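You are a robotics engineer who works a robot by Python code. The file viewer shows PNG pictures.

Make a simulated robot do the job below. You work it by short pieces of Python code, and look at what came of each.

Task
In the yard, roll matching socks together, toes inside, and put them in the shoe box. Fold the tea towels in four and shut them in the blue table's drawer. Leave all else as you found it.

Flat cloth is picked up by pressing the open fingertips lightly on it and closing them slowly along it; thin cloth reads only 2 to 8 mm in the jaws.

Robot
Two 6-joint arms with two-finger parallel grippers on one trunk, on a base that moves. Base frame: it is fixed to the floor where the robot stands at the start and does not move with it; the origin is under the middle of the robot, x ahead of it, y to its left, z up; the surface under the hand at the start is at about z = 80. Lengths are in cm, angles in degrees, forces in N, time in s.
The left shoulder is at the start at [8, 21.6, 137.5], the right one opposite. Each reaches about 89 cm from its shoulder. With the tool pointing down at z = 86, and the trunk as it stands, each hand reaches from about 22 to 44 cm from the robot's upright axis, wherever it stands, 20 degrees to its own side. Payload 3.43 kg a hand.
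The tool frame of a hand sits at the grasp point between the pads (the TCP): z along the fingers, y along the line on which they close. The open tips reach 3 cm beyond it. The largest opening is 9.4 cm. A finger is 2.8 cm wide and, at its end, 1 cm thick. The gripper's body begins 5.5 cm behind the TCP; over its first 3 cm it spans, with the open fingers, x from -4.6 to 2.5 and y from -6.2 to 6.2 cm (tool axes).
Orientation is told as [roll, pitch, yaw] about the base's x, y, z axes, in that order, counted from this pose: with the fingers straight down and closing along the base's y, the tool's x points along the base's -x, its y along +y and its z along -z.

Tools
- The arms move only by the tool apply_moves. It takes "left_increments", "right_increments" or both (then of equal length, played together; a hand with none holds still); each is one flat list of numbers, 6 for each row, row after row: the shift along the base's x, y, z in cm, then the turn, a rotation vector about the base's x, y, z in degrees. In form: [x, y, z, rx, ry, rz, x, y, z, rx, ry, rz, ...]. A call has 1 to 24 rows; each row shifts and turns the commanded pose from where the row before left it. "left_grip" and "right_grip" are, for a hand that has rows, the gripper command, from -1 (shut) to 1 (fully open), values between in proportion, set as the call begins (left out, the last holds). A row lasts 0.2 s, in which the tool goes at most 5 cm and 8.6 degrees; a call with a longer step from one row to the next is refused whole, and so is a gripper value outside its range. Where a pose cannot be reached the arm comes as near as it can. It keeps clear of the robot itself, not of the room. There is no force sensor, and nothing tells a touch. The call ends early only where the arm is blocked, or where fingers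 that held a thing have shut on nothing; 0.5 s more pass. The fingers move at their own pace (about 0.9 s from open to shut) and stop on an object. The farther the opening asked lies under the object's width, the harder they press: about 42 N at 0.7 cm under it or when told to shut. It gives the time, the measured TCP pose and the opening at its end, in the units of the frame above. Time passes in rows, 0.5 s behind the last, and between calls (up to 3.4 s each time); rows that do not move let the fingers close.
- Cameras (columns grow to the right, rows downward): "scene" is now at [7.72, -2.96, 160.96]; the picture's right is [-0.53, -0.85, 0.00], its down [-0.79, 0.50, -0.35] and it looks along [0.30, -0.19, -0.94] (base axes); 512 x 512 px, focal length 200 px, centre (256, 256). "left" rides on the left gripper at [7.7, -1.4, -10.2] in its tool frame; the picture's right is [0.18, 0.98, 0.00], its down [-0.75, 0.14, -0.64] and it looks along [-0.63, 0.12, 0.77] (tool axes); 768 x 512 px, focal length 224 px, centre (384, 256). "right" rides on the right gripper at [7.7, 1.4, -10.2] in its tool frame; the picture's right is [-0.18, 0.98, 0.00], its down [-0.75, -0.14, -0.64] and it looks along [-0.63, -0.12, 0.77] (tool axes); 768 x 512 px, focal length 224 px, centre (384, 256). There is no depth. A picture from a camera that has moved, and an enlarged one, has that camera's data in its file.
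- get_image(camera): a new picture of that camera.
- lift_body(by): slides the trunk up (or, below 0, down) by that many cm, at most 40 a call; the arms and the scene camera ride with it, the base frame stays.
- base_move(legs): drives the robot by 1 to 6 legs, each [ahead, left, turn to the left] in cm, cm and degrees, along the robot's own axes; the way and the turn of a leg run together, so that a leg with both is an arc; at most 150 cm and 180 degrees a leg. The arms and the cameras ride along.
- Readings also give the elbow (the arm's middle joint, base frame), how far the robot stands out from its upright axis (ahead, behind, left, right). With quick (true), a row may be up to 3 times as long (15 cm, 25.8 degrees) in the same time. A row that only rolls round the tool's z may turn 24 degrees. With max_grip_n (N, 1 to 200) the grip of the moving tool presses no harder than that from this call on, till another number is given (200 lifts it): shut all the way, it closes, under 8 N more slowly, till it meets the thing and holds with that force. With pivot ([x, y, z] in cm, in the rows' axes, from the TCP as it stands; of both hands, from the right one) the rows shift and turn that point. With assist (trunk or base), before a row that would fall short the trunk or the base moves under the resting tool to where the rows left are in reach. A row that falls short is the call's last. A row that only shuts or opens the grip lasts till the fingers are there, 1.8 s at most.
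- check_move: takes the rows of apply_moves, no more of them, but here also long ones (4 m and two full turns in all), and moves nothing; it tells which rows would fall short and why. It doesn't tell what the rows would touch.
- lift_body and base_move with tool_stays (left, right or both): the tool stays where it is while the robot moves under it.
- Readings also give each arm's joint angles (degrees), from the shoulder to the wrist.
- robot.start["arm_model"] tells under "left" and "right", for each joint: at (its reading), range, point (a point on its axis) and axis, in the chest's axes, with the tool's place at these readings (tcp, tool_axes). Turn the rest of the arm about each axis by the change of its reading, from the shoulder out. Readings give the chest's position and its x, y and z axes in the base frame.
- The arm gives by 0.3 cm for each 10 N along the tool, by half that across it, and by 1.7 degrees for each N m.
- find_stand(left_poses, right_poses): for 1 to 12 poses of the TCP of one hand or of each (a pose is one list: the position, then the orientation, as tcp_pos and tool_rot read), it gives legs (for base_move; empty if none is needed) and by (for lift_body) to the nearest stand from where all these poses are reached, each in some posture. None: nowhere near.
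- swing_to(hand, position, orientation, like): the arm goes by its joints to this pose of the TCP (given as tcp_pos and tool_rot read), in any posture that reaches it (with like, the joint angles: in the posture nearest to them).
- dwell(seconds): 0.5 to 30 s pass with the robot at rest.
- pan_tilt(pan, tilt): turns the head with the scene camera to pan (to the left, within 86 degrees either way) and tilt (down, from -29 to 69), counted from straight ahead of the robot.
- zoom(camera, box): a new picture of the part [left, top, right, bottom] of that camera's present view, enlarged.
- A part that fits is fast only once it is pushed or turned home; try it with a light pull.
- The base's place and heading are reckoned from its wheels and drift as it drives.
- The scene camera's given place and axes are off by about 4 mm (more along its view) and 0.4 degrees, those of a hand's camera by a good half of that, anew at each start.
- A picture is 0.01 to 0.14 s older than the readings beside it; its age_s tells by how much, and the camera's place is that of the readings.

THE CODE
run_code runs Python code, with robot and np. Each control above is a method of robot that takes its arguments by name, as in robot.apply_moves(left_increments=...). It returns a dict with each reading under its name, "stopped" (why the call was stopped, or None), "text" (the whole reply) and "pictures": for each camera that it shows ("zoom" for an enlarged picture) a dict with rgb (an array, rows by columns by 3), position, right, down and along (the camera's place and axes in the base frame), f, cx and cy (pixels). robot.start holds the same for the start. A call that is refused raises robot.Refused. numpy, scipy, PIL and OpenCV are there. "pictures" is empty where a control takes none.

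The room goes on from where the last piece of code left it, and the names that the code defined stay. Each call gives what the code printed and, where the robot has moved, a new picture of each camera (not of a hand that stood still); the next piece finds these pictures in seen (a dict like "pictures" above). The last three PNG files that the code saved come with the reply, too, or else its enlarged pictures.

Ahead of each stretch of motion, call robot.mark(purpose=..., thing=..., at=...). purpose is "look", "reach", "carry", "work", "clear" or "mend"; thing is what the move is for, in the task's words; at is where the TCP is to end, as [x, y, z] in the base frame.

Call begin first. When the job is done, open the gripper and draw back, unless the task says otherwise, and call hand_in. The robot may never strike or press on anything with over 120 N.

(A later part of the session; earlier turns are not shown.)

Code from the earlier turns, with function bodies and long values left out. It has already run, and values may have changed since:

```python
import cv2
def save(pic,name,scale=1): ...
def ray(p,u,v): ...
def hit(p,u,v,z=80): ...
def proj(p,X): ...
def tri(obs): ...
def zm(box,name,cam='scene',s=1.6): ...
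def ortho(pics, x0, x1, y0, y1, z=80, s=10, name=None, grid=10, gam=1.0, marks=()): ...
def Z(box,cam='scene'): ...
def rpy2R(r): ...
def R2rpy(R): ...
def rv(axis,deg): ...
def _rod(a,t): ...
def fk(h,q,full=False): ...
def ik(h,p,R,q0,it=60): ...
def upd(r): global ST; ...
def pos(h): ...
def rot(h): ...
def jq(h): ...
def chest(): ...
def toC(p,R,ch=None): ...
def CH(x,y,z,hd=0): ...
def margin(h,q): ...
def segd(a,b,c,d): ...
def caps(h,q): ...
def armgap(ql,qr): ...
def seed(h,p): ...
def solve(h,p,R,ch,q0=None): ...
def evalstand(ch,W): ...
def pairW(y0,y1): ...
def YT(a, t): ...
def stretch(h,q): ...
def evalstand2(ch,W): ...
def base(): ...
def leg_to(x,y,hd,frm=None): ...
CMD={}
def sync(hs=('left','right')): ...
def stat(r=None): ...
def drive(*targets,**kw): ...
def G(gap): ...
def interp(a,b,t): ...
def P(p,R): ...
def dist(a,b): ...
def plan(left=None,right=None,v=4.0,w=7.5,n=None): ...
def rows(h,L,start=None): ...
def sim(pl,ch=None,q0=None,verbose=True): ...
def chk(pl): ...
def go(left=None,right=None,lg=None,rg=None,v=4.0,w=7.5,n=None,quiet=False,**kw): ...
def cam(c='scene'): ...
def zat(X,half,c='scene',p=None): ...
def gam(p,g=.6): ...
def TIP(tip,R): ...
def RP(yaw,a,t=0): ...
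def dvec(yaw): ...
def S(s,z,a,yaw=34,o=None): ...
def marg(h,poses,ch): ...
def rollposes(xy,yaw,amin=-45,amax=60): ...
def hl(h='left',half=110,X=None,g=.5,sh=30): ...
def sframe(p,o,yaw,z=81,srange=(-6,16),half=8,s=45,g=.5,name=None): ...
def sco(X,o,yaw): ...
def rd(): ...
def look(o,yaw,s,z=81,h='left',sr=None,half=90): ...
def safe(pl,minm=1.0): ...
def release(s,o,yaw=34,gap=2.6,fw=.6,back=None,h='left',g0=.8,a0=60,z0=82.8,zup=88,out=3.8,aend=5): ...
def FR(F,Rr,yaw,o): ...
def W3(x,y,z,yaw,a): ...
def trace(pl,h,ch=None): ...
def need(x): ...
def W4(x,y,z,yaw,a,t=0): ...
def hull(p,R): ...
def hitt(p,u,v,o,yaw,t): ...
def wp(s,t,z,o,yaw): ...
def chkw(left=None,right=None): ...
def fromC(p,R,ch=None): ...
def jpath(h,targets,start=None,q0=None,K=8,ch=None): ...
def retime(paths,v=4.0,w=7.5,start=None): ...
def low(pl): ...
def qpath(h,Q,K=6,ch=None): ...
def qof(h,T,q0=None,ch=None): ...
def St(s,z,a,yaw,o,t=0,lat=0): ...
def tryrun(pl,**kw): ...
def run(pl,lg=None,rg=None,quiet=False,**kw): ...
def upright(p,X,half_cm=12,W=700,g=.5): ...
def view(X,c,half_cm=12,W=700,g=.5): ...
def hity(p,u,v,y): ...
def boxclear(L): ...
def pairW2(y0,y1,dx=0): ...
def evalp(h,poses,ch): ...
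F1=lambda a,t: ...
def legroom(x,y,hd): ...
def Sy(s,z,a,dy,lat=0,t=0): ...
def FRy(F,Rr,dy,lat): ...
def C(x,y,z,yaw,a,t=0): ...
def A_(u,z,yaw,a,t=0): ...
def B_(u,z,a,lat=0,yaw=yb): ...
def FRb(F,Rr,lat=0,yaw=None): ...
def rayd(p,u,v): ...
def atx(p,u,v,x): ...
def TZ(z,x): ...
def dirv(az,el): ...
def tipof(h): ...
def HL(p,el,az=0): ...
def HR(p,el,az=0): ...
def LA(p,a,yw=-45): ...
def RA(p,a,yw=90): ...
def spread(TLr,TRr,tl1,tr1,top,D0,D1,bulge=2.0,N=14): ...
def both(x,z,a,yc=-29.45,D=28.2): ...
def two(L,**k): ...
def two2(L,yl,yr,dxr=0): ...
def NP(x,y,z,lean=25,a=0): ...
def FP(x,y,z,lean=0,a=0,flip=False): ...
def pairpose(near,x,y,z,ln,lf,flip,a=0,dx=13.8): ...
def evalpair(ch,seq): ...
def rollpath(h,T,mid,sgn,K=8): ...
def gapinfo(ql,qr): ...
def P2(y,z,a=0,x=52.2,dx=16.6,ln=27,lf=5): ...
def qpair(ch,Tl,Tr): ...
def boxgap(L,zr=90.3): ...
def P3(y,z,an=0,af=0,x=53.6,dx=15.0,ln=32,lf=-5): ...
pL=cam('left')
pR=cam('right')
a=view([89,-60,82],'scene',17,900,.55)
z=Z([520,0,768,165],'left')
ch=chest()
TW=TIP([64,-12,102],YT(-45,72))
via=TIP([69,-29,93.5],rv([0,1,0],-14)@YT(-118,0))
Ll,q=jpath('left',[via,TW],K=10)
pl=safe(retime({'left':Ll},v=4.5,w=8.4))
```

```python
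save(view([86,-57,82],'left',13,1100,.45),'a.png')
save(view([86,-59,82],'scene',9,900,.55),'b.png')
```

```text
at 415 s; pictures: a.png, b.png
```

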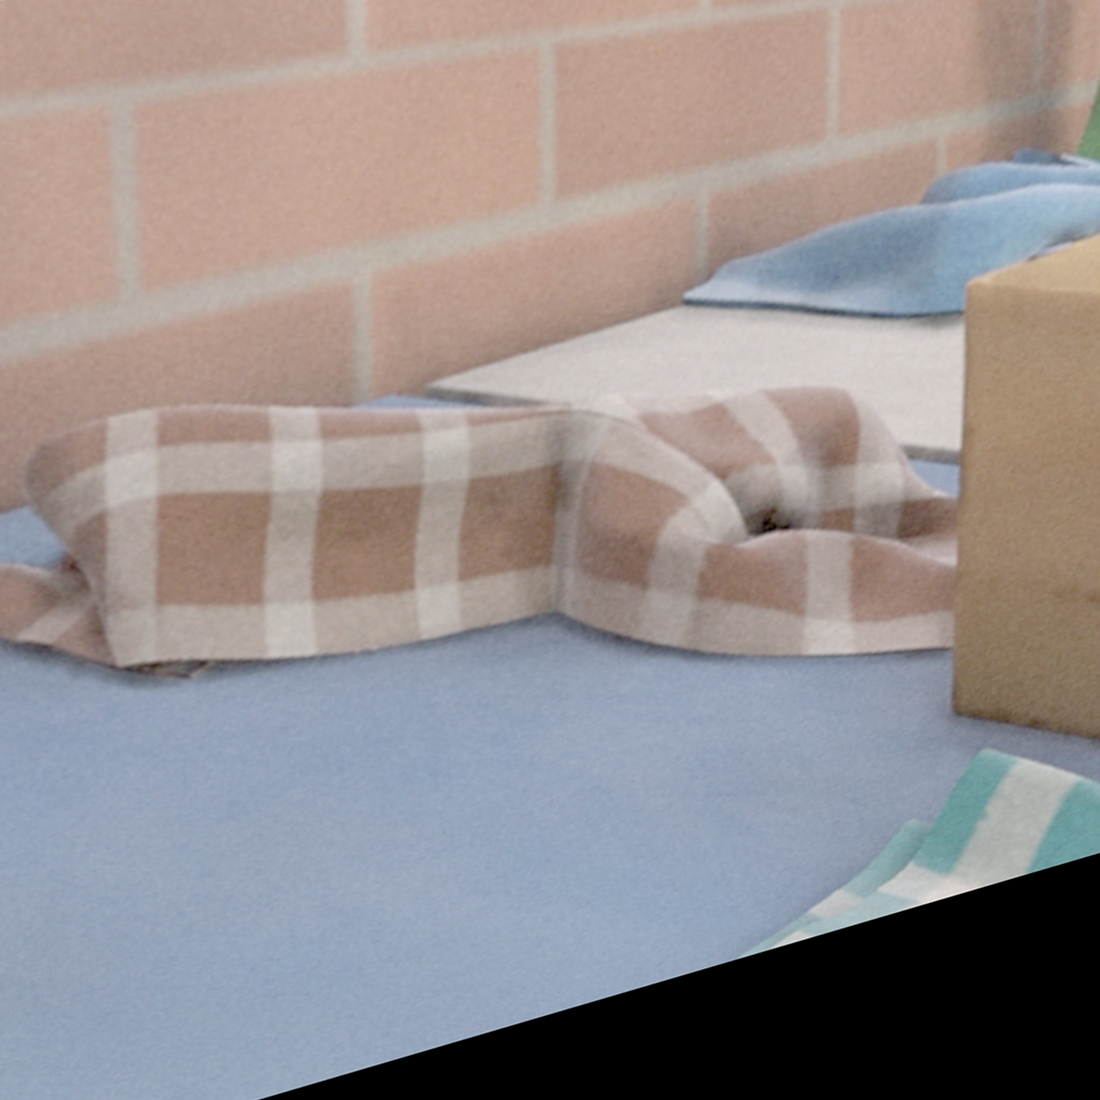

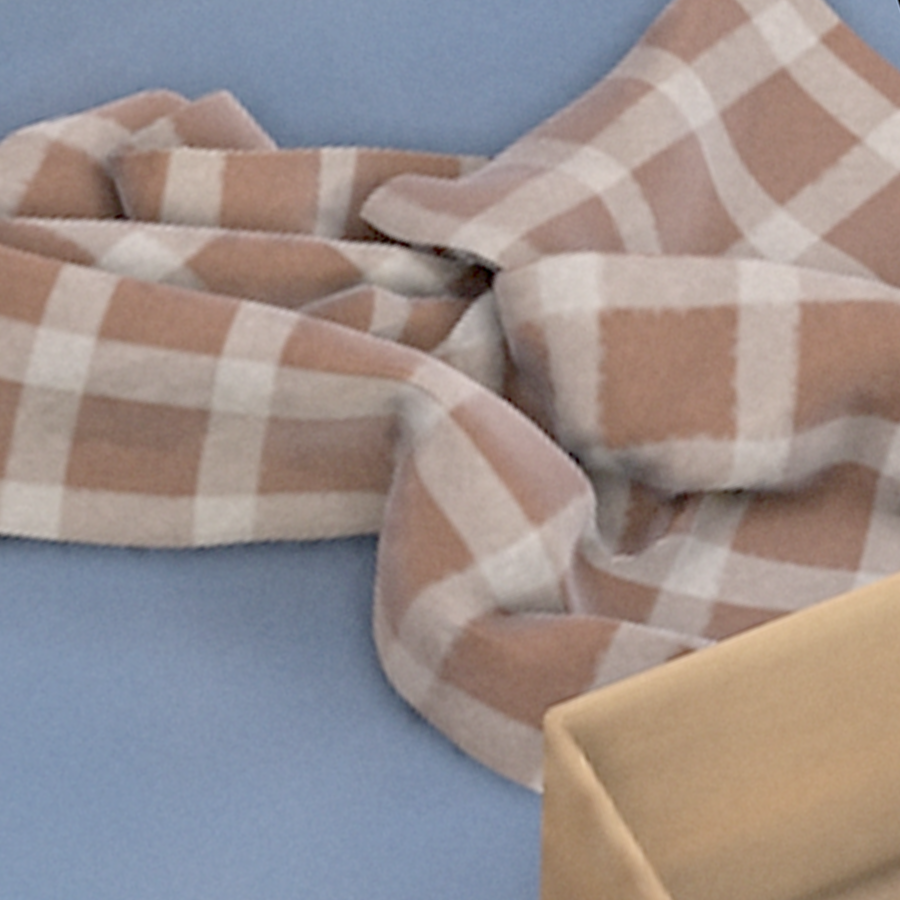

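```python
A=view([86,-57,82],'left',13,1100,.45);B=view([86,-59,82],'scene',9,900,.55)
for a,b in(((585,440),(425,410)),((710,505),(520,565)),((447,428),(262,322)),((293,422),(85,280))):
    print(tri([(A,*a),(B,*b)]))
def boxd(L):
    m=99
    for T in L:
        g=[[a,b,c] for a in(-1.4,1.4) for b in(-4,4) for c in(-4,0,3)]+[[x,y,z] for x in(-4.6,-1,2.5) for y in(-6.2,-3,0,3,6.2) for z in(-5.5,-7,-8.5,-10,-11.5)]+[[x,y,z] for x in(6,8,10) for y in(-3.5,0,3.5) for z in(-9.5,-11.5,-13.5)]
        H=np.vstack([hull(*T),T[0]+np.array(g)@T[1].T])
        d=np.linalg.norm(np.maximum(0,np.maximum([40.2,-76,70]-H,H-[75,-55,89.6])),axis=1);m=min(m,d.min())
    return round(float(m),1)
def LS(tip,az,lean,yaw):
    """lean toward azimuth az, spun to the given yaw"""
    ax=np.array([np.sin(np.radians(az)),-np.cos(np.radians(az)),0]);return TIP(tip,rv(ax,lean)@YT(yaw,0))
for tip in([85.3,-58.6,82.6],[87,-56.3,83]):
  for az,ln,yw in((-8,22,0),(-8,25,40),(-15,25,40),(-25,28,-20),(-8,28,55)):
    T=LS(tip,az,ln,yw);print(tip,az,ln,yw,T[1][:,2].round(2),evalp('right',[T],ch),boxd([T]))
```

```text
(array([ 85.54949968, -58.11958986,  84.42160883]), [0.16, 0.16])
(array([ 82.3151516 , -58.56362211,  83.11722054]), [0.26, 0.26])
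(array([ 88.34430142, -56.07116079,  84.88412174]), [0.07, 0.07])
(array([ 90.63543041, -53.23015512,  85.24991381]), [0.01, 0.01])
[85.3, -58.6, 82.6] -8 22 0 [ 0.37 -0.05 -0.93] [(0.0, 6, 50, 0, -61)] 0.8
[85.3, -58.6, 82.6] -8 25 40 [ 0.42 -0.06 -0.91] [(0.0, 5, 53, -1, -59)] 0.4
[85.3, -58.6, 82.6] -15 25 40 [ 0.41 -0.11 -0.91] [(0.0, 4, 52, -5, -59)] 0.7
[85.3, -58.6, 82.6] -25 28 -20 [ 0.43 -0.2  -0.88] [(0.0, 2, 53, -12, -58)] 0.0
[85.3, -58.6, 82.6] -8 28 55 [ 0.46 -0.07 -0.88] [(0.0, 5, 56, -1, -57)] 0.0
[87, -56.3, 83] -8 22 0 [ 0.37 -0.05 -0.93] [(0.0, 3, 44, -1, -59)] 1.3
[87, -56.3, 83] -8 25 40 [ 0.42 -0.06 -0.91] [(0.0, 3, 48, -2, -58)] 0.8
[87, -56.3, 83] -15 25 40 [ 0.41 -0.11 -0.91] [(0.0, 2, 47, -6, -58)] 1.1
[87, -56.3, 83] -25 28 -20 [ 0.43 -0.2  -0.88] [(0.0, 0, 47, -13, -57)] 0.8
[87, -56.3, 83] -8 28 55 [ 0.46 -0.07 -0.88] [(0.0, 3, 51, -2, -55)] 0.8
at 415 s; pictures: 1024_zoom.png, 1026_zoom.png
```

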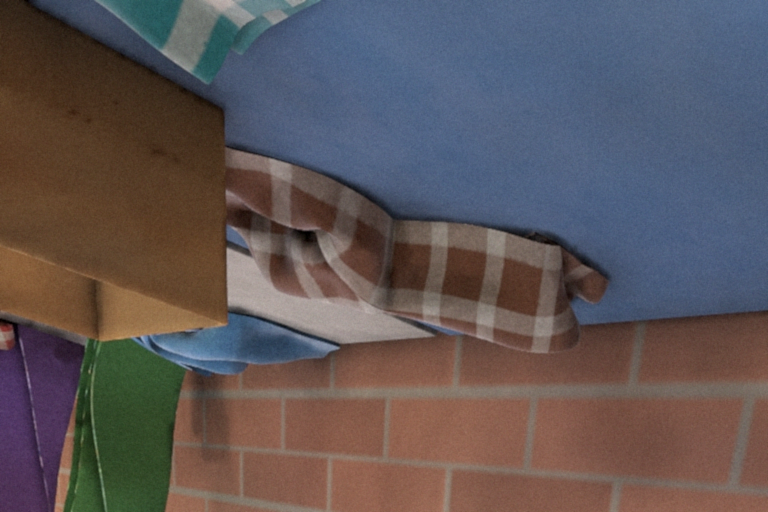

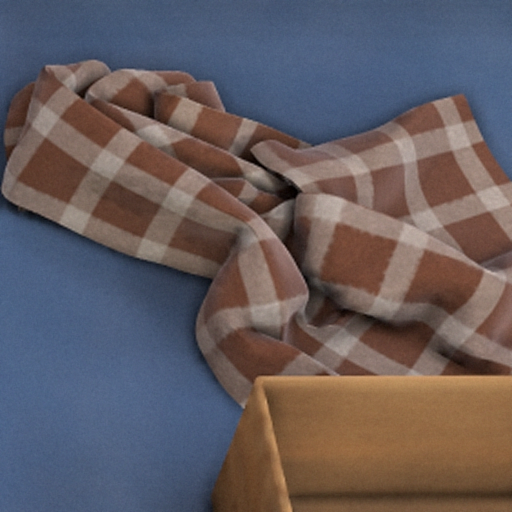

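```python
for tip in([86.6,-57.8,82.9],):
  for az,ln,yw in((-8,17,25),(-8,18,50),(-8,19,60),(-8,20,70),(-14,19,62)):
    T=LS(tip,az,ln,yw);print(tip,az,ln,yw,T[1][:,2].round(2),evalp('right',[T],ch),boxd([T]))
Tg=LS([86.6,-57.8,82.9],-8,19,60)
Tp=(Tg[0]-5.0*Tg[1][:,2]+[0,0,.5],Tg[1])
via=LS([70,-50,94],-5,24,30)
L,q=jpath('right',[via,Tp],K=8);pl=safe(retime({'right':L},v=4.5,w=8.4));sim(pl);print(boxd(pl['right']),low(pl))
```

```text
[86.6, -57.8, 82.9] -8 17 25 [ 0.29 -0.04 -0.96] [(0.0, 5, 36, 0, -61)] 2.2
[86.6, -57.8, 82.9] -8 18 50 [ 0.31 -0.04 -0.95] [(0.0, 5, 38, -1, -61)] 2.6
[86.6, -57.8, 82.9] -8 19 60 [ 0.32 -0.05 -0.95] [(0.0, 5, 40, -1, -61)] 2.2
[86.6, -57.8, 82.9] -8 20 70 [ 0.34 -0.05 -0.94] [(0.0, 5, 42, -1, -61)] 2.0
[86.6, -57.8, 82.9] -14 19 62 [ 0.32 -0.08 -0.95] [(0.0, 4, 39, -3, -61)] 2.2
sim rows 9 {'right': 'err 0.0 margin 20 step 13 q [  5  34  61  -1 -76 -65]'} armgap 26.3
2.7 {'right': (np.float64(94.0), np.float64(88.1))}
at 415 s; pictures: none, as the robot has not moved
```

```python
Tg=LS([86.8,-57.7,82.9],-8,18.5,52)
Tp=(Tg[0]-5.0*Tg[1][:,2]+[0,0,.5],Tg[1])
via=LS([70,-49,95],-5,22,27)
L,q=jpath('right',[via,Tp],K=8);pl=safe(retime({'right':L},v=4.5,w=8.4));print(boxd(pl['right']),boxd([Tg]))
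robot.mark(purpose='reach',thing='brown tea towel',at=[float(v) for v in Tg[0]])
run(pl,rg=4.2)
p=cam('right');im=gam(p,.55).copy()
for s in(-1,1):
    X=Tg[0]+3*Tg[1][:,2]+s*2.1*Tg[1][:,1];u,v=proj(p,X);cv2.circle(im,(int(u),int(v)),3,(0,255,0),-1)
for X in([86.2,-58.4,85.2],[88.8,-56.3,85.6]):
    u,v=proj(p,X);cv2.circle(im,(int(u),int(v)),3,(255,0,255),-1)
save(im[20:320,170:620],'a.png',2.4)
```

```text
3.7 2.6
t=417.0 base [14.34, -30.02, 0.3] chestz 139.5
 l [61.64, -10.03, 103.04] [1.0, -72.1, -45.8] gap 3.23 q [26, -11, 119, 66, -78, -67]
 r [83.96, -57.21, 91.22] [-16.3, -9.1, 53.4] gap 4.18 q [5, 34, 61, -1, -76, -57]
at 417 s; pictures: scene, right, a.png
```

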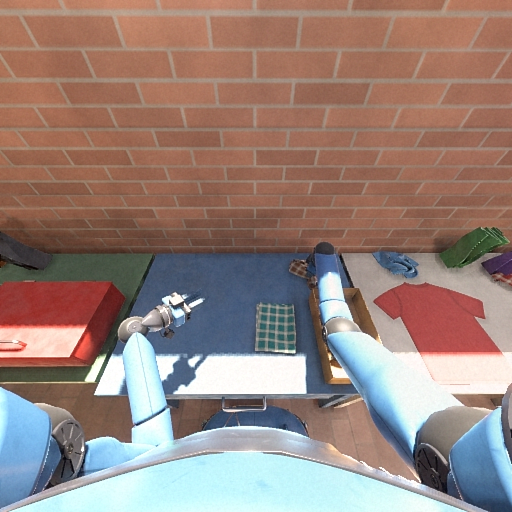

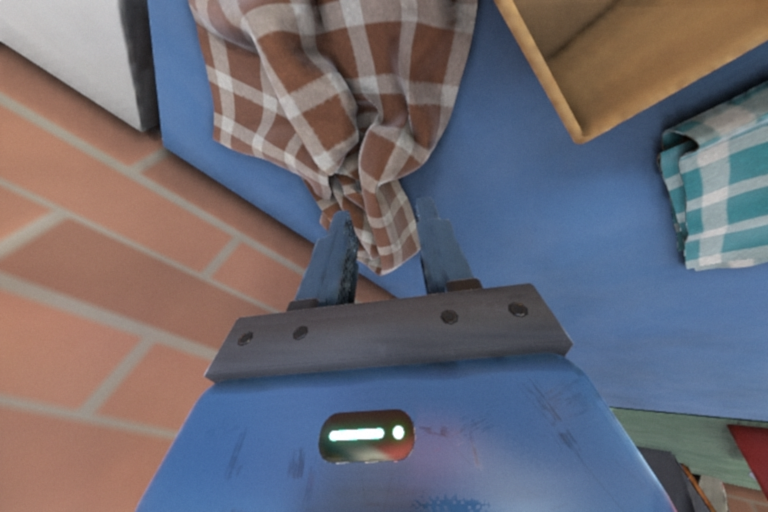

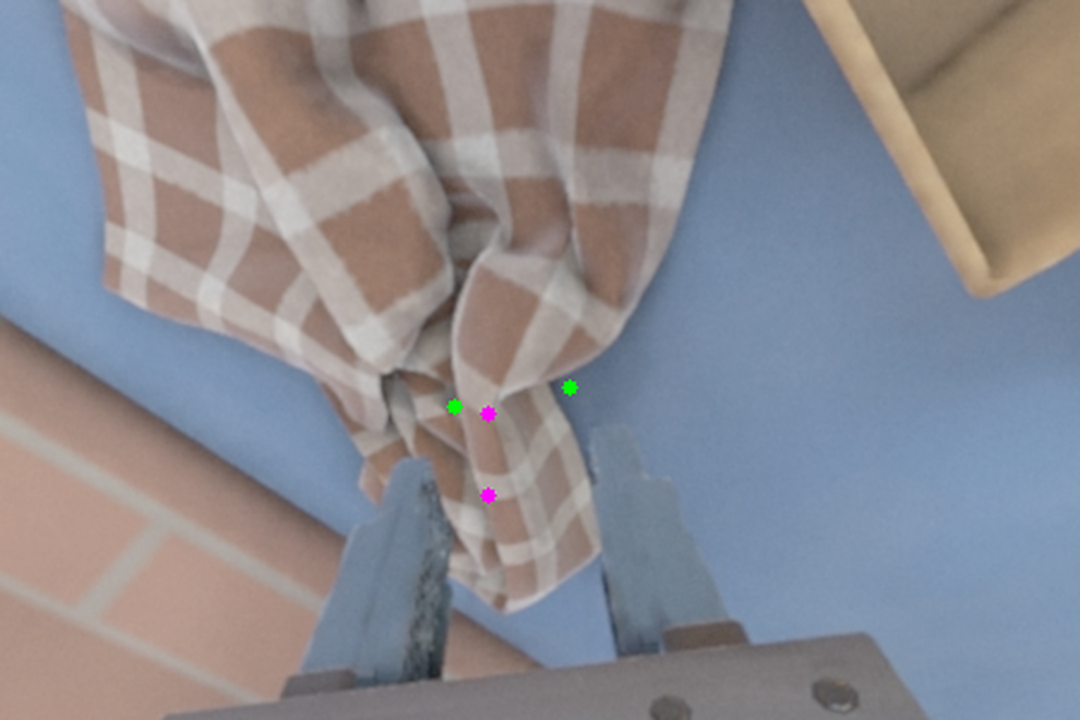

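```python
Tg=(Tg[0]-0.5*Tg[1][:,1],Tg[1])
go(right=[Tg],v=2.8,quiet=True)
go(right=[Tg],rg=0)
print(boxd([Tg]))
W=[LS([86.5,-56,95],-4,26,52),LS([85,-50,111],2,45,52),LS([82,-40,127],10,66,52),LS([78,-30,137],18,82,52)]
L,q=jpath('right',W,K=5);print([x.round() for x in q]);pl=retime({'right':L},v=4.2,w=8);sim(pl)
```

```text
t=418.8 base [14.35, -30.02, 0.3] chestz 139.5
 l [61.71, -10.06, 103.01] [1.0, -72.1, -45.8] gap 3.23 q [26, -11, 119, 66, -78, -67]
 r [85.98, -57.79, 86.07] [-16.2, -9.1, 53.3] gap 0.22 q [5, 41, 39, -1, -62, -57]
2.7
[array([  4.,  32.,  74.,  -0., -80., -56.]), array([ -1.,  27., 105.,   0., -87., -51.]), array([-12.,  30., 123.,  -1., -87., -41.]), array([-23.,  33., 129.,  -5., -80., -32.])]
sim rows 15 {'right': 'err 0.0 margin 18 step 13 q [-23  33 129  -5 -80 -32]'} armgap 27.0
at 419 s; pictures: scene, right
```

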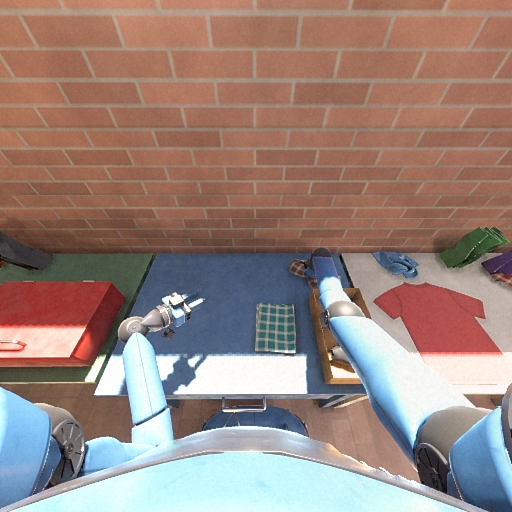

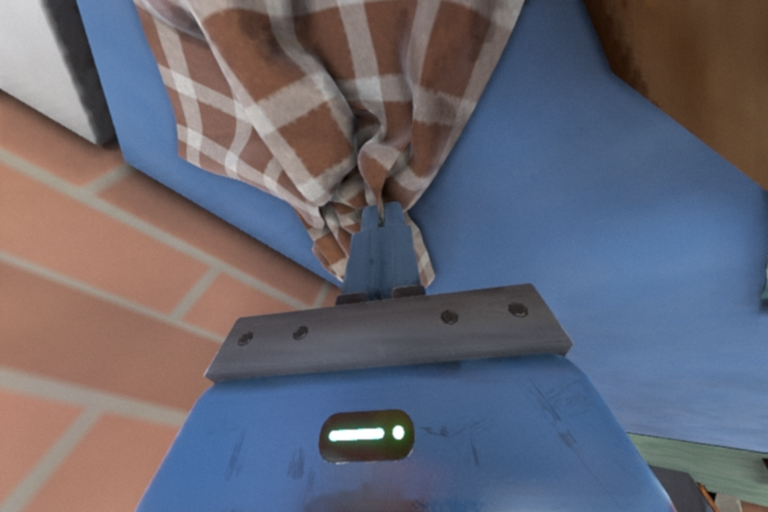

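```python
robot.mark(purpose='carry',thing='brown tea towel, lift to let it hang',at=[float(v) for v in W[-1][0]])
run(safe(pl))
robot.dwell(seconds=1.0)
A=view([78,-30,115],'scene',24,900,.55);B=view([78,-30,112],'left',26,900,.45)
save(np.hstack([A['rgb'],B['rgb']]),'a.png')
```

```text
t=422.3 base [14.34, -30.02, 0.3] chestz 139.5
 l [61.68, -10.01, 103.01] [1.0, -72.1, -45.8] gap 3.23 q [26, -11, 119, 66, -78, -67]
 r [74.86, -30.71, 137.6] [-76.4, -55.3, 96.6] gap 0.22 q [-24, 33, 129, -6, -80, -32]
at 426 s; pictures: scene, right, a.png
```

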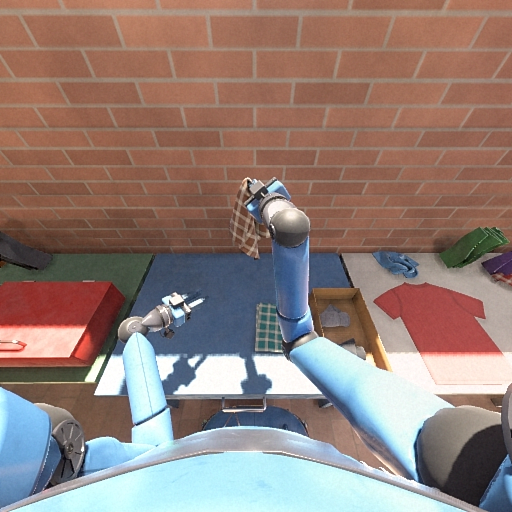

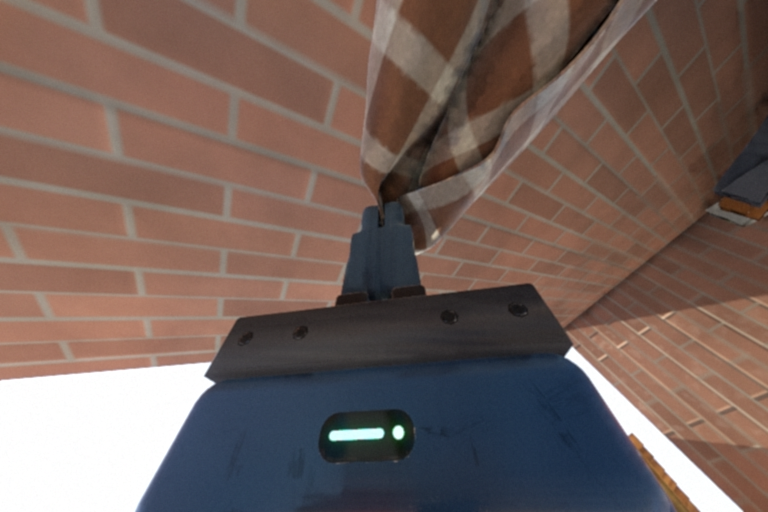

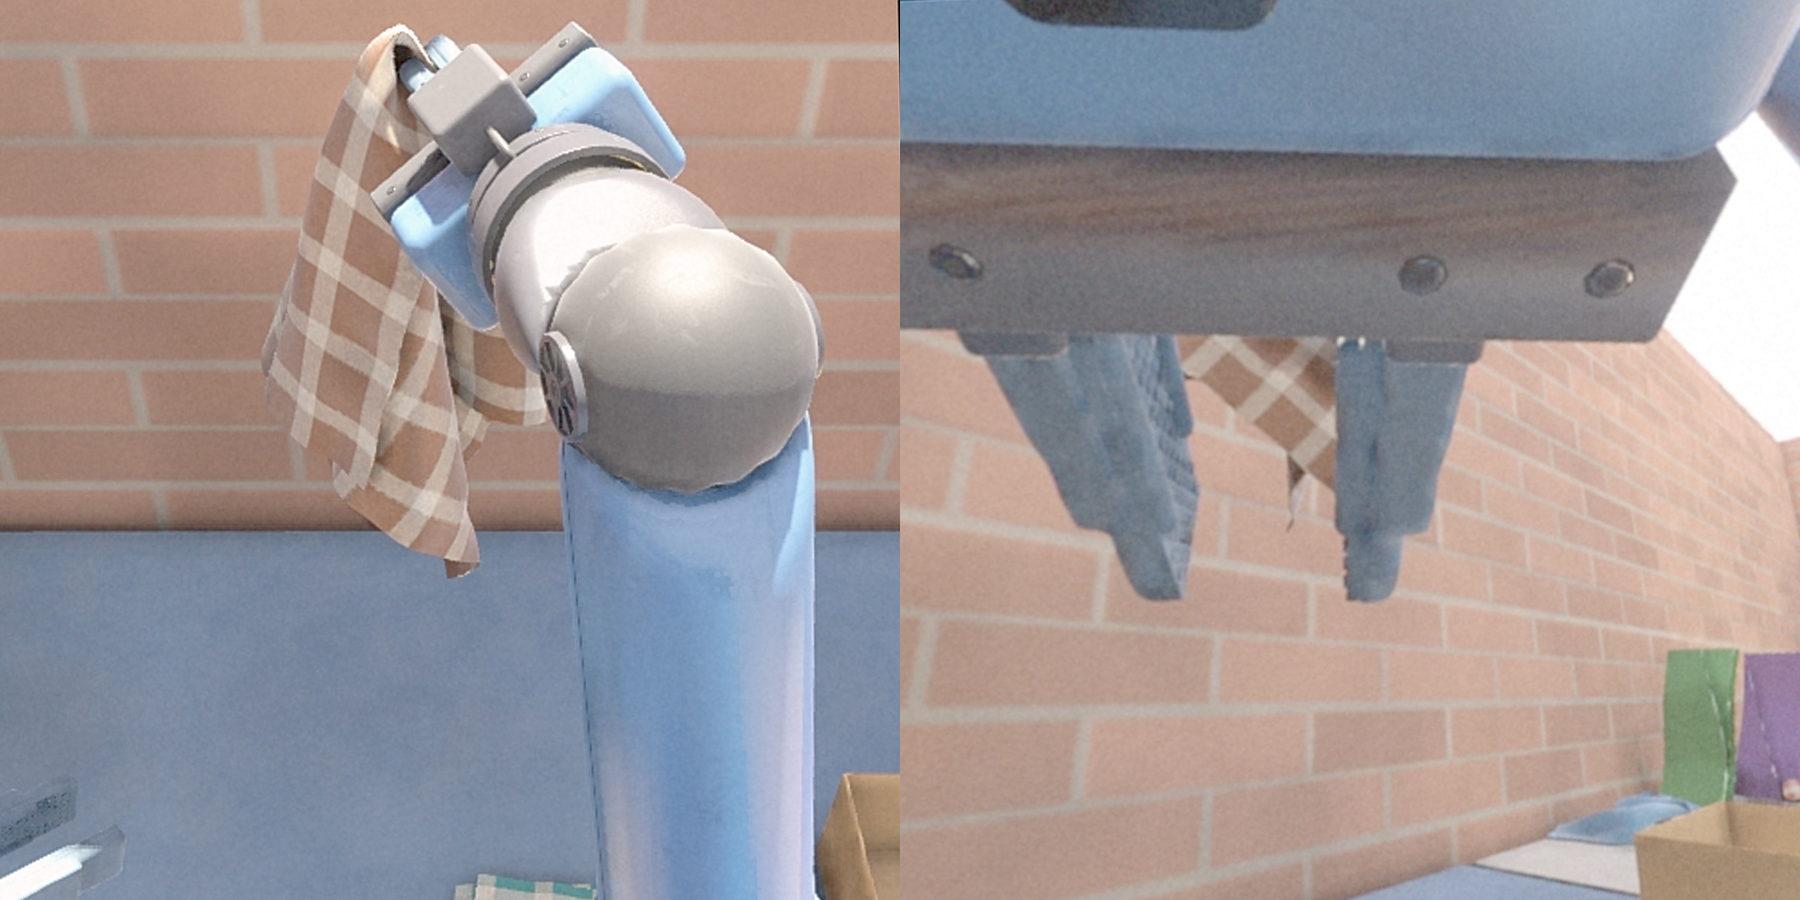

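```python
print(tri([(A,455,576),(B,391,526)]))
A=view([78,-30,112],'scene',12,900,.55);B=view([78,-30,110],'left',10,900,.45)
save(np.hstack([A['rgb'],B['rgb']]),'a.png')
```

```text
(array([ 78.58178156, -28.71047938, 106.34240677]), [2.16, 2.16])
at 427 s; pictures: a.png
```

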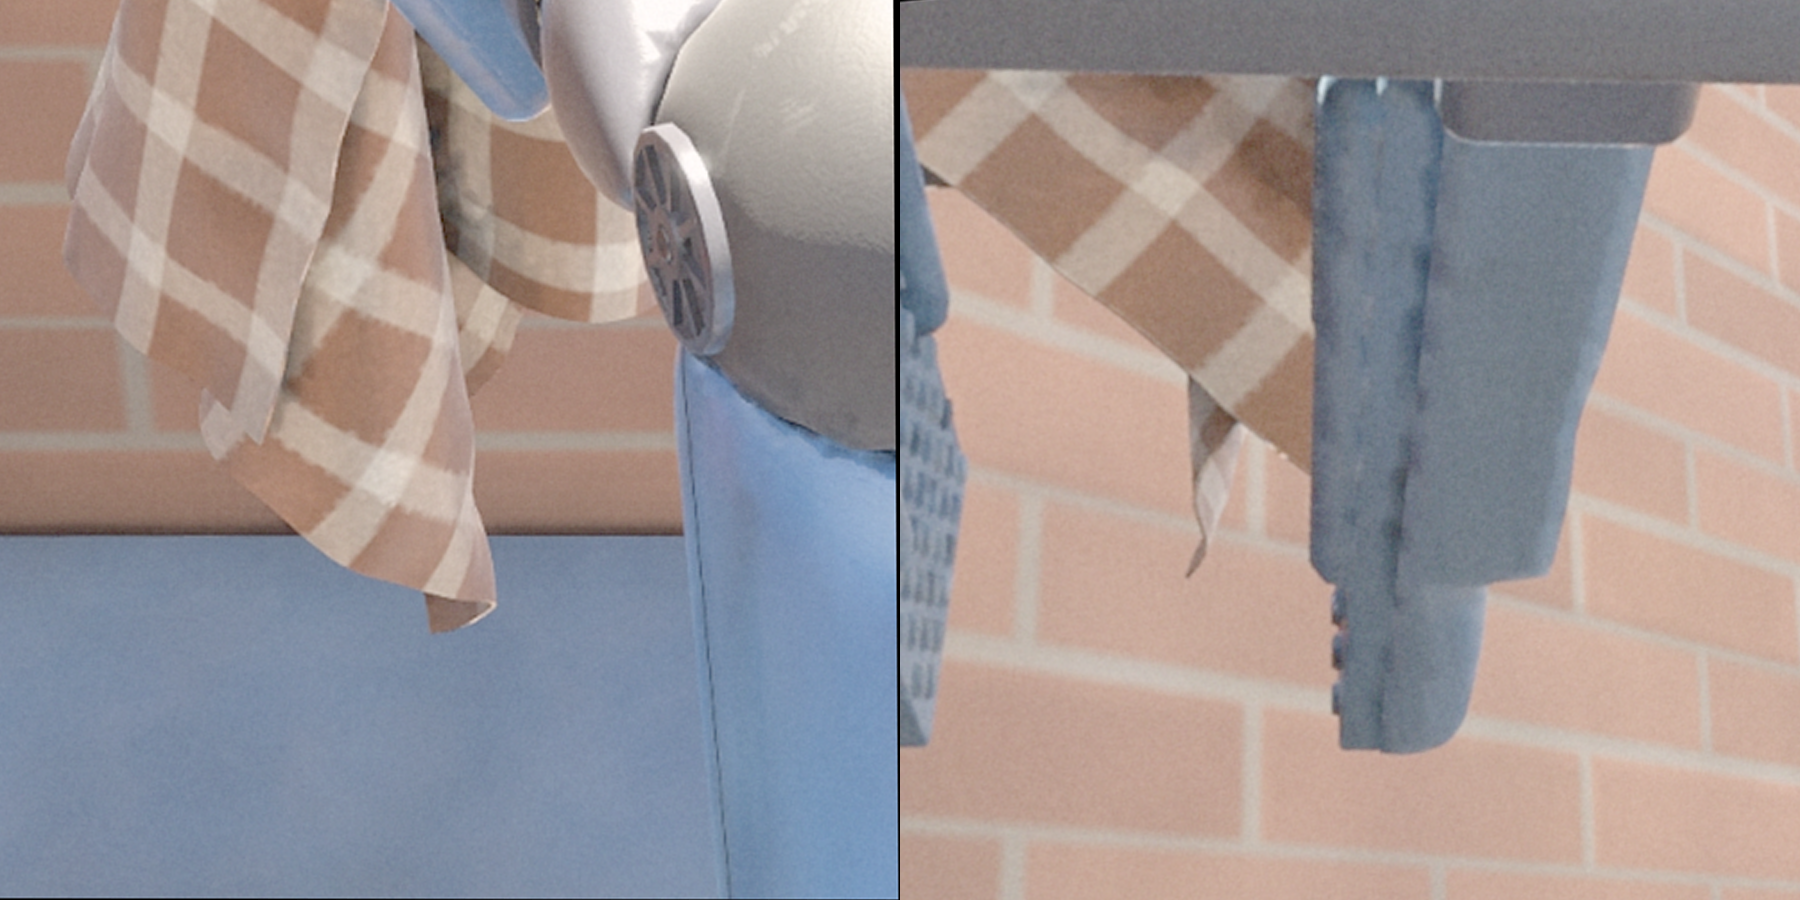

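```python
T=TIP([66,-13,112.5],YT(-52,84));print(evalp('left',[T],ch))
robot.mark(purpose='reach',thing='brown tea towel, a hanging corner',at=[74,-27,109])
go(left=[T],v=3.6)
A=view([77,-28,113],'scene',13,900,.55);B=view([77,-28,113],'left',13,900,.45)
save(np.hstack([A['rgb'],B['rgb']]),'a.png')
```

```text
[(0.0, 25, 120, 78, -82)]
t=427.9 base [14.35, -30.02, 0.3] chestz 139.5
 l [63.88, -10.75, 112.93] [0.6, -84.0, -52.3] gap 3.23 q [26, -2, 121, 78, -82, -60]
 r [74.9, -30.82, 137.54] [-76.2, -55.2, 96.5] gap 0.22 q [-24, 33, 129, -6, -80, -32]
at 429 s; pictures: scene, left, a.png
```

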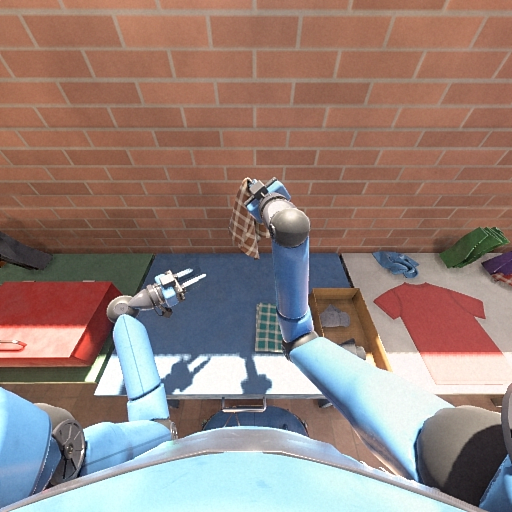

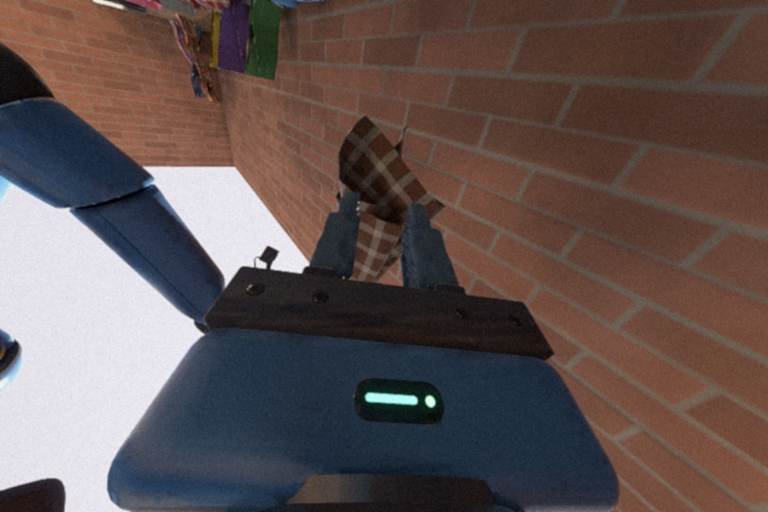

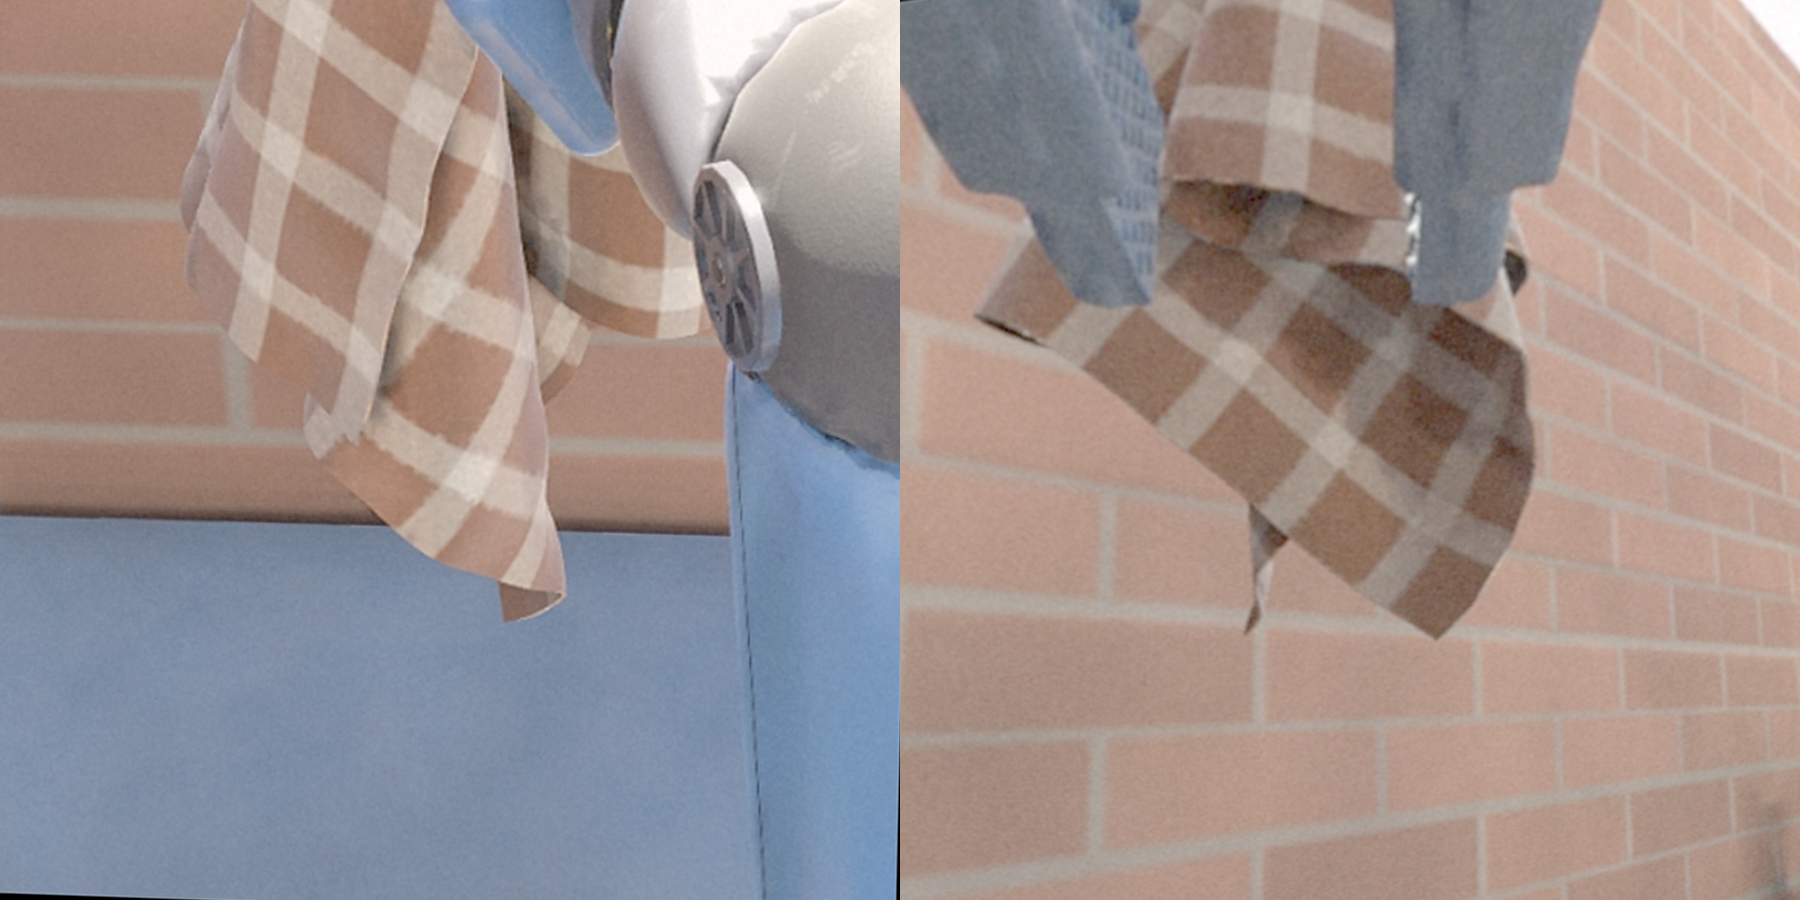

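```python
Xc,e=tri([(A,505,622),(B,538,637)]);print(Xc,e)
print(tri([(A,520,586),(B,600,555)]),tri([(A,420,546),(B,632,440)]))
from scipy.optimize import least_squares
def online(p,uv,s,X0):
    """straight hem from X0 through pixels uv at distances s"""
    def f(a):
        d=dirv(a[0],a[1]);return np.ravel([np.array(proj(p,X0+d*k))-u for k,u in zip(s,uv)])
    return [(r.x.round(),round(r.cost**.5)) for r in (least_squares(f,[az,30]) for az in(0,90))]
print(online(B,[(472,597),(368,522),(272,440)],[2.2,6.15,10.1],Xc))
print(B['position'],B['along'])
A2=view(Xc+[0,0,2],'scene',6,900,.55);B2=view(Xc+[0,0,2],'left',6,900,.4)
save(np.hstack([A2['rgb'],B2['rgb']]),'a.png')
```

```text
[ 75.16771116 -29.70102812 107.6477091 ] [0.04, 0.04]
(array([ 73.88188069, -30.33490587, 110.16522704]), [0.41, 0.41]) (array([ 71.85270571, -27.90048243, 113.17390373]), [1.05, 1.05])
[(array([28., 36.]), 7), (array([79., 27.]), 15)]
[ 56.01  -3.06 106.19] [ 0.63031049 -0.74892538  0.20449807]
at 429 s; pictures: a.png
```

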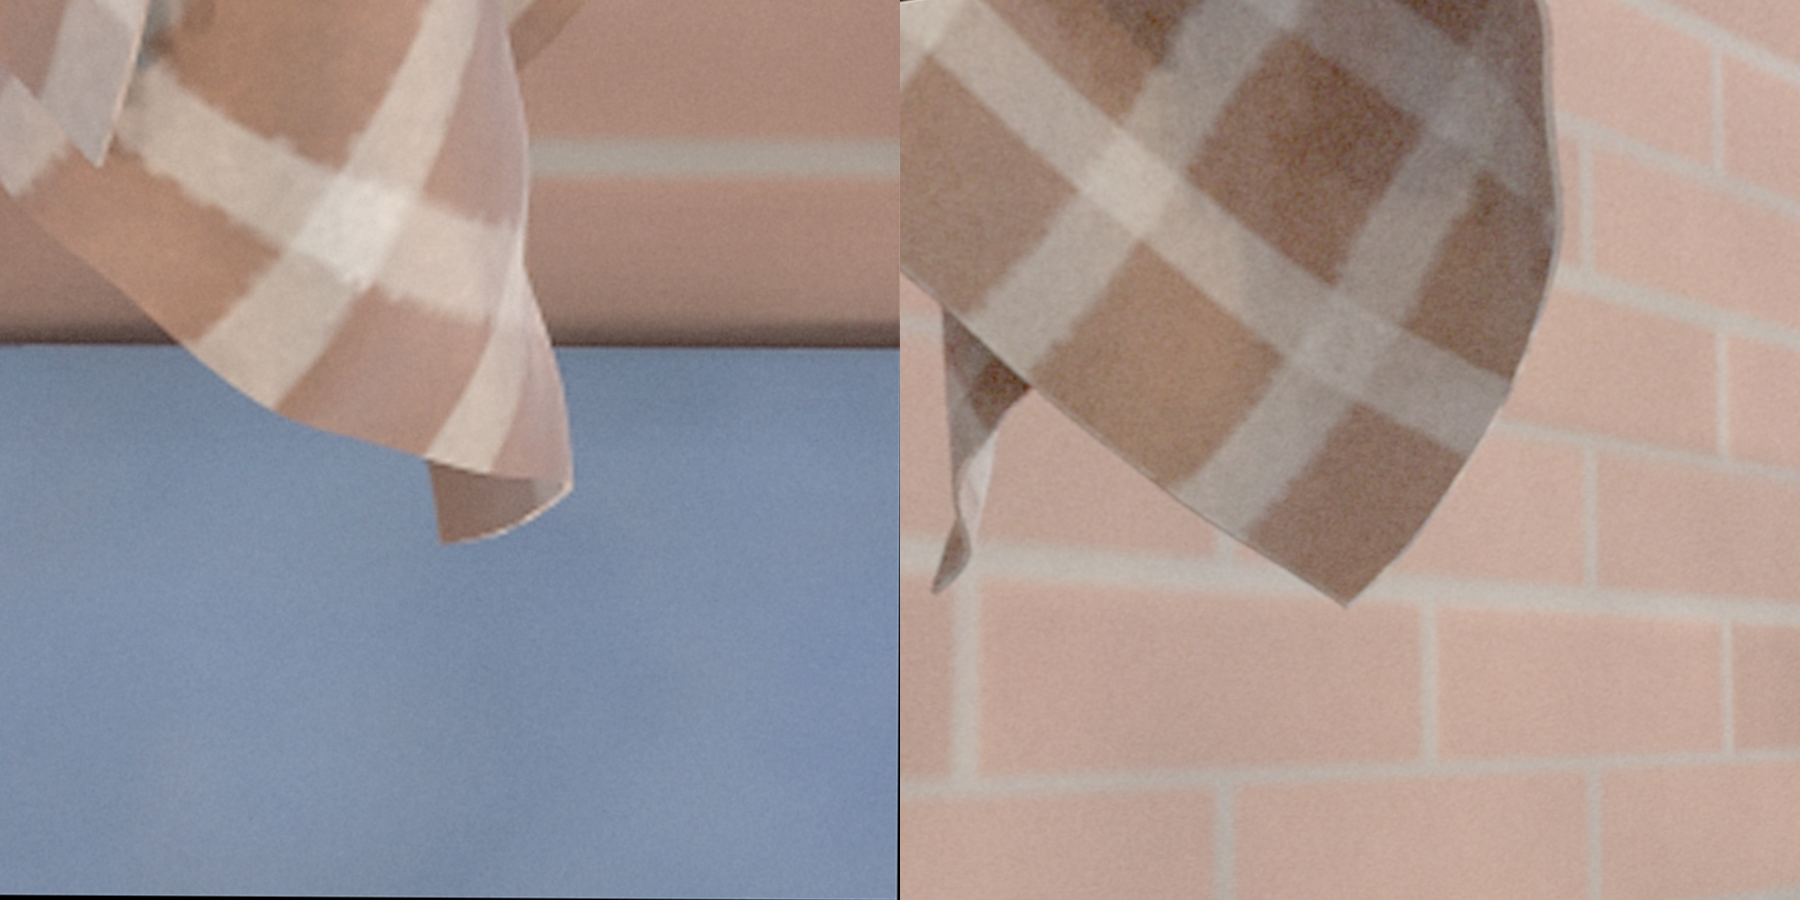

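```python
tr0=tipof('right');R0r=CMD['right'][1]
def elbow(h,q): return fromC(fk(h,q,True)[2][2],np.eye(3))[0]
for tr,rot_ in(([79,-17,138],-18),([79,-13,138],0),([79,-22,138],-35),([80,-26,138],-50),([79,-18,140],-30)):
    Rz=rv([0,0,1],rot_);Tr=TIP(tr,Rz@R0r);Cn=np.array(tr)+Rz@(Xc-tr0);az=26+rot_
    for el in(10,25):
        Tl=TIP(Cn+[0,0,2.2]+1.4*dirv(az,0),YT(az,90+el))
        ql,e1=solve('left',*Tl,ch,jq('left'));qr,e2=solve('right',*Tr,ch,jq('right'))
        print(tr,rot_,el,round(e1,1),round(e2,1),ql.round(),qr.round(),round(armgap(ql,qr),1),elbow('right',qr).round())
```

```text
[79, -17, 138] -18 10 0.0 0.0 [-18.  -2. 105. -86. -25.  81.] [-46.  45. 103. -48. -76. -11.] 8.2 [ 42. -31. 116.]
[79, -17, 138] -18 25 0.0 0.0 [-16.   0.  92.  44.  33. -50.] [-46.  45. 103. -48. -76. -11.] 11.2 [ 42. -31. 116.]
[79, -13, 138] 0 10 0.0 0.0 [-22.   2. 101. -92. -47.  82.] [-42.  43. 107. -26. -71. -21.] 7.3 [ 43. -33. 116.]
[79, -13, 138] 0 25 0.0 0.0 [-20.   4.  88.  58.  50. -70.] [-42.  43. 107. -26. -71. -21.] 10.5 [ 43. -33. 116.]
[79, -22, 138] -35 10 0.0 0.0 [-14.  -2. 106. -57.  -6.  56.] [-47.  47.  99. -64. -82.  -3.] 9.5 [ 42. -31. 117.]
[79, -22, 138] -35 25 5.3 0.0 [ -13.   -0.   92.  164.  -22. -172.] [-47.  47.  99. -64. -82.  -3.] 12.2 [ 42. -31. 117.]
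[80, -26, 138] -50 10 0.0 0.0 [-10.   2. 101.  81. -14. -78.] [-45.  51.  89. -75. -88.   5.] 11.6 [ 44. -30. 119.]
[80, -26, 138] -50 25 0.0 0.0 [ -10.    5.   87.  152.  -27. -149.] [-45.  51.  89. -75. -88.   5.] 13.7 [ 44. -30. 119.]
[79, -18, 140] -30 10 0.0 0.0 [-11.  -3. 110. -45. -10.  44.] [-49.  50.  95. -61. -81.  -4.] 9.4 [ 42. -29. 119.]
[79, -18, 140] -30 25 5.4 0.0 [ -10.   -2.   97.  164.  -18. -172.] [-49.  50.  95. -61. -81.  -4.] 12.5 [ 42. -29. 119.]
at 429 s; pictures: none, as the robot has not moved
```

```python
rot_=-62;tr=np.array([80,-25,138.]);Rz=rv([0,0,1],rot_);Tr=TIP(tr,Rz@R0r);Cn=tr+Rz@(Xc-tr0);print(Cn)
Lr=[TIP(tr0+(tr-tr0)*t,rv([0,0,1],rot_*t)@R0r) for t in (1-np.cos(np.linspace(0,np.pi,13)[1:]))/2]
pl=safe({'right':Lr});sim(pl)
robot.mark(purpose='work',thing='brown tea towel, turn its corner to the left hand',at=[float(v) for v in Tr[0]])
run(pl);robot.dwell(seconds=1.0)
A=view(Cn+[0,0,4],'scene',11,900,.55);B=view(Cn+[0,0,4],'left',11,900,.42)
save(np.hstack([A['rgb'],B['rgb']]),'a.png')
```

```text
[ 78.93429737 -22.35887852 108.64770911]
sim rows 12 {'right': 'err 0.0 margin 19 step 11 q [-46  58  73 -84 -95  15]'} armgap 13.1
t=431.5 base [14.35, -30.02, 0.3] chestz 139.5
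 l [63.9, -10.71, 112.94] [0.8, -84.0, -52.5] gap 3.23 q [26, -2, 121, 79, -82, -60]
 r [77.59, -22.79, 138.62] [-76.3, -55.2, 34.5] gap 0.22 q [-47, 58, 73, -85, -96, 15]
at 433 s; pictures: scene, right, a.png
```

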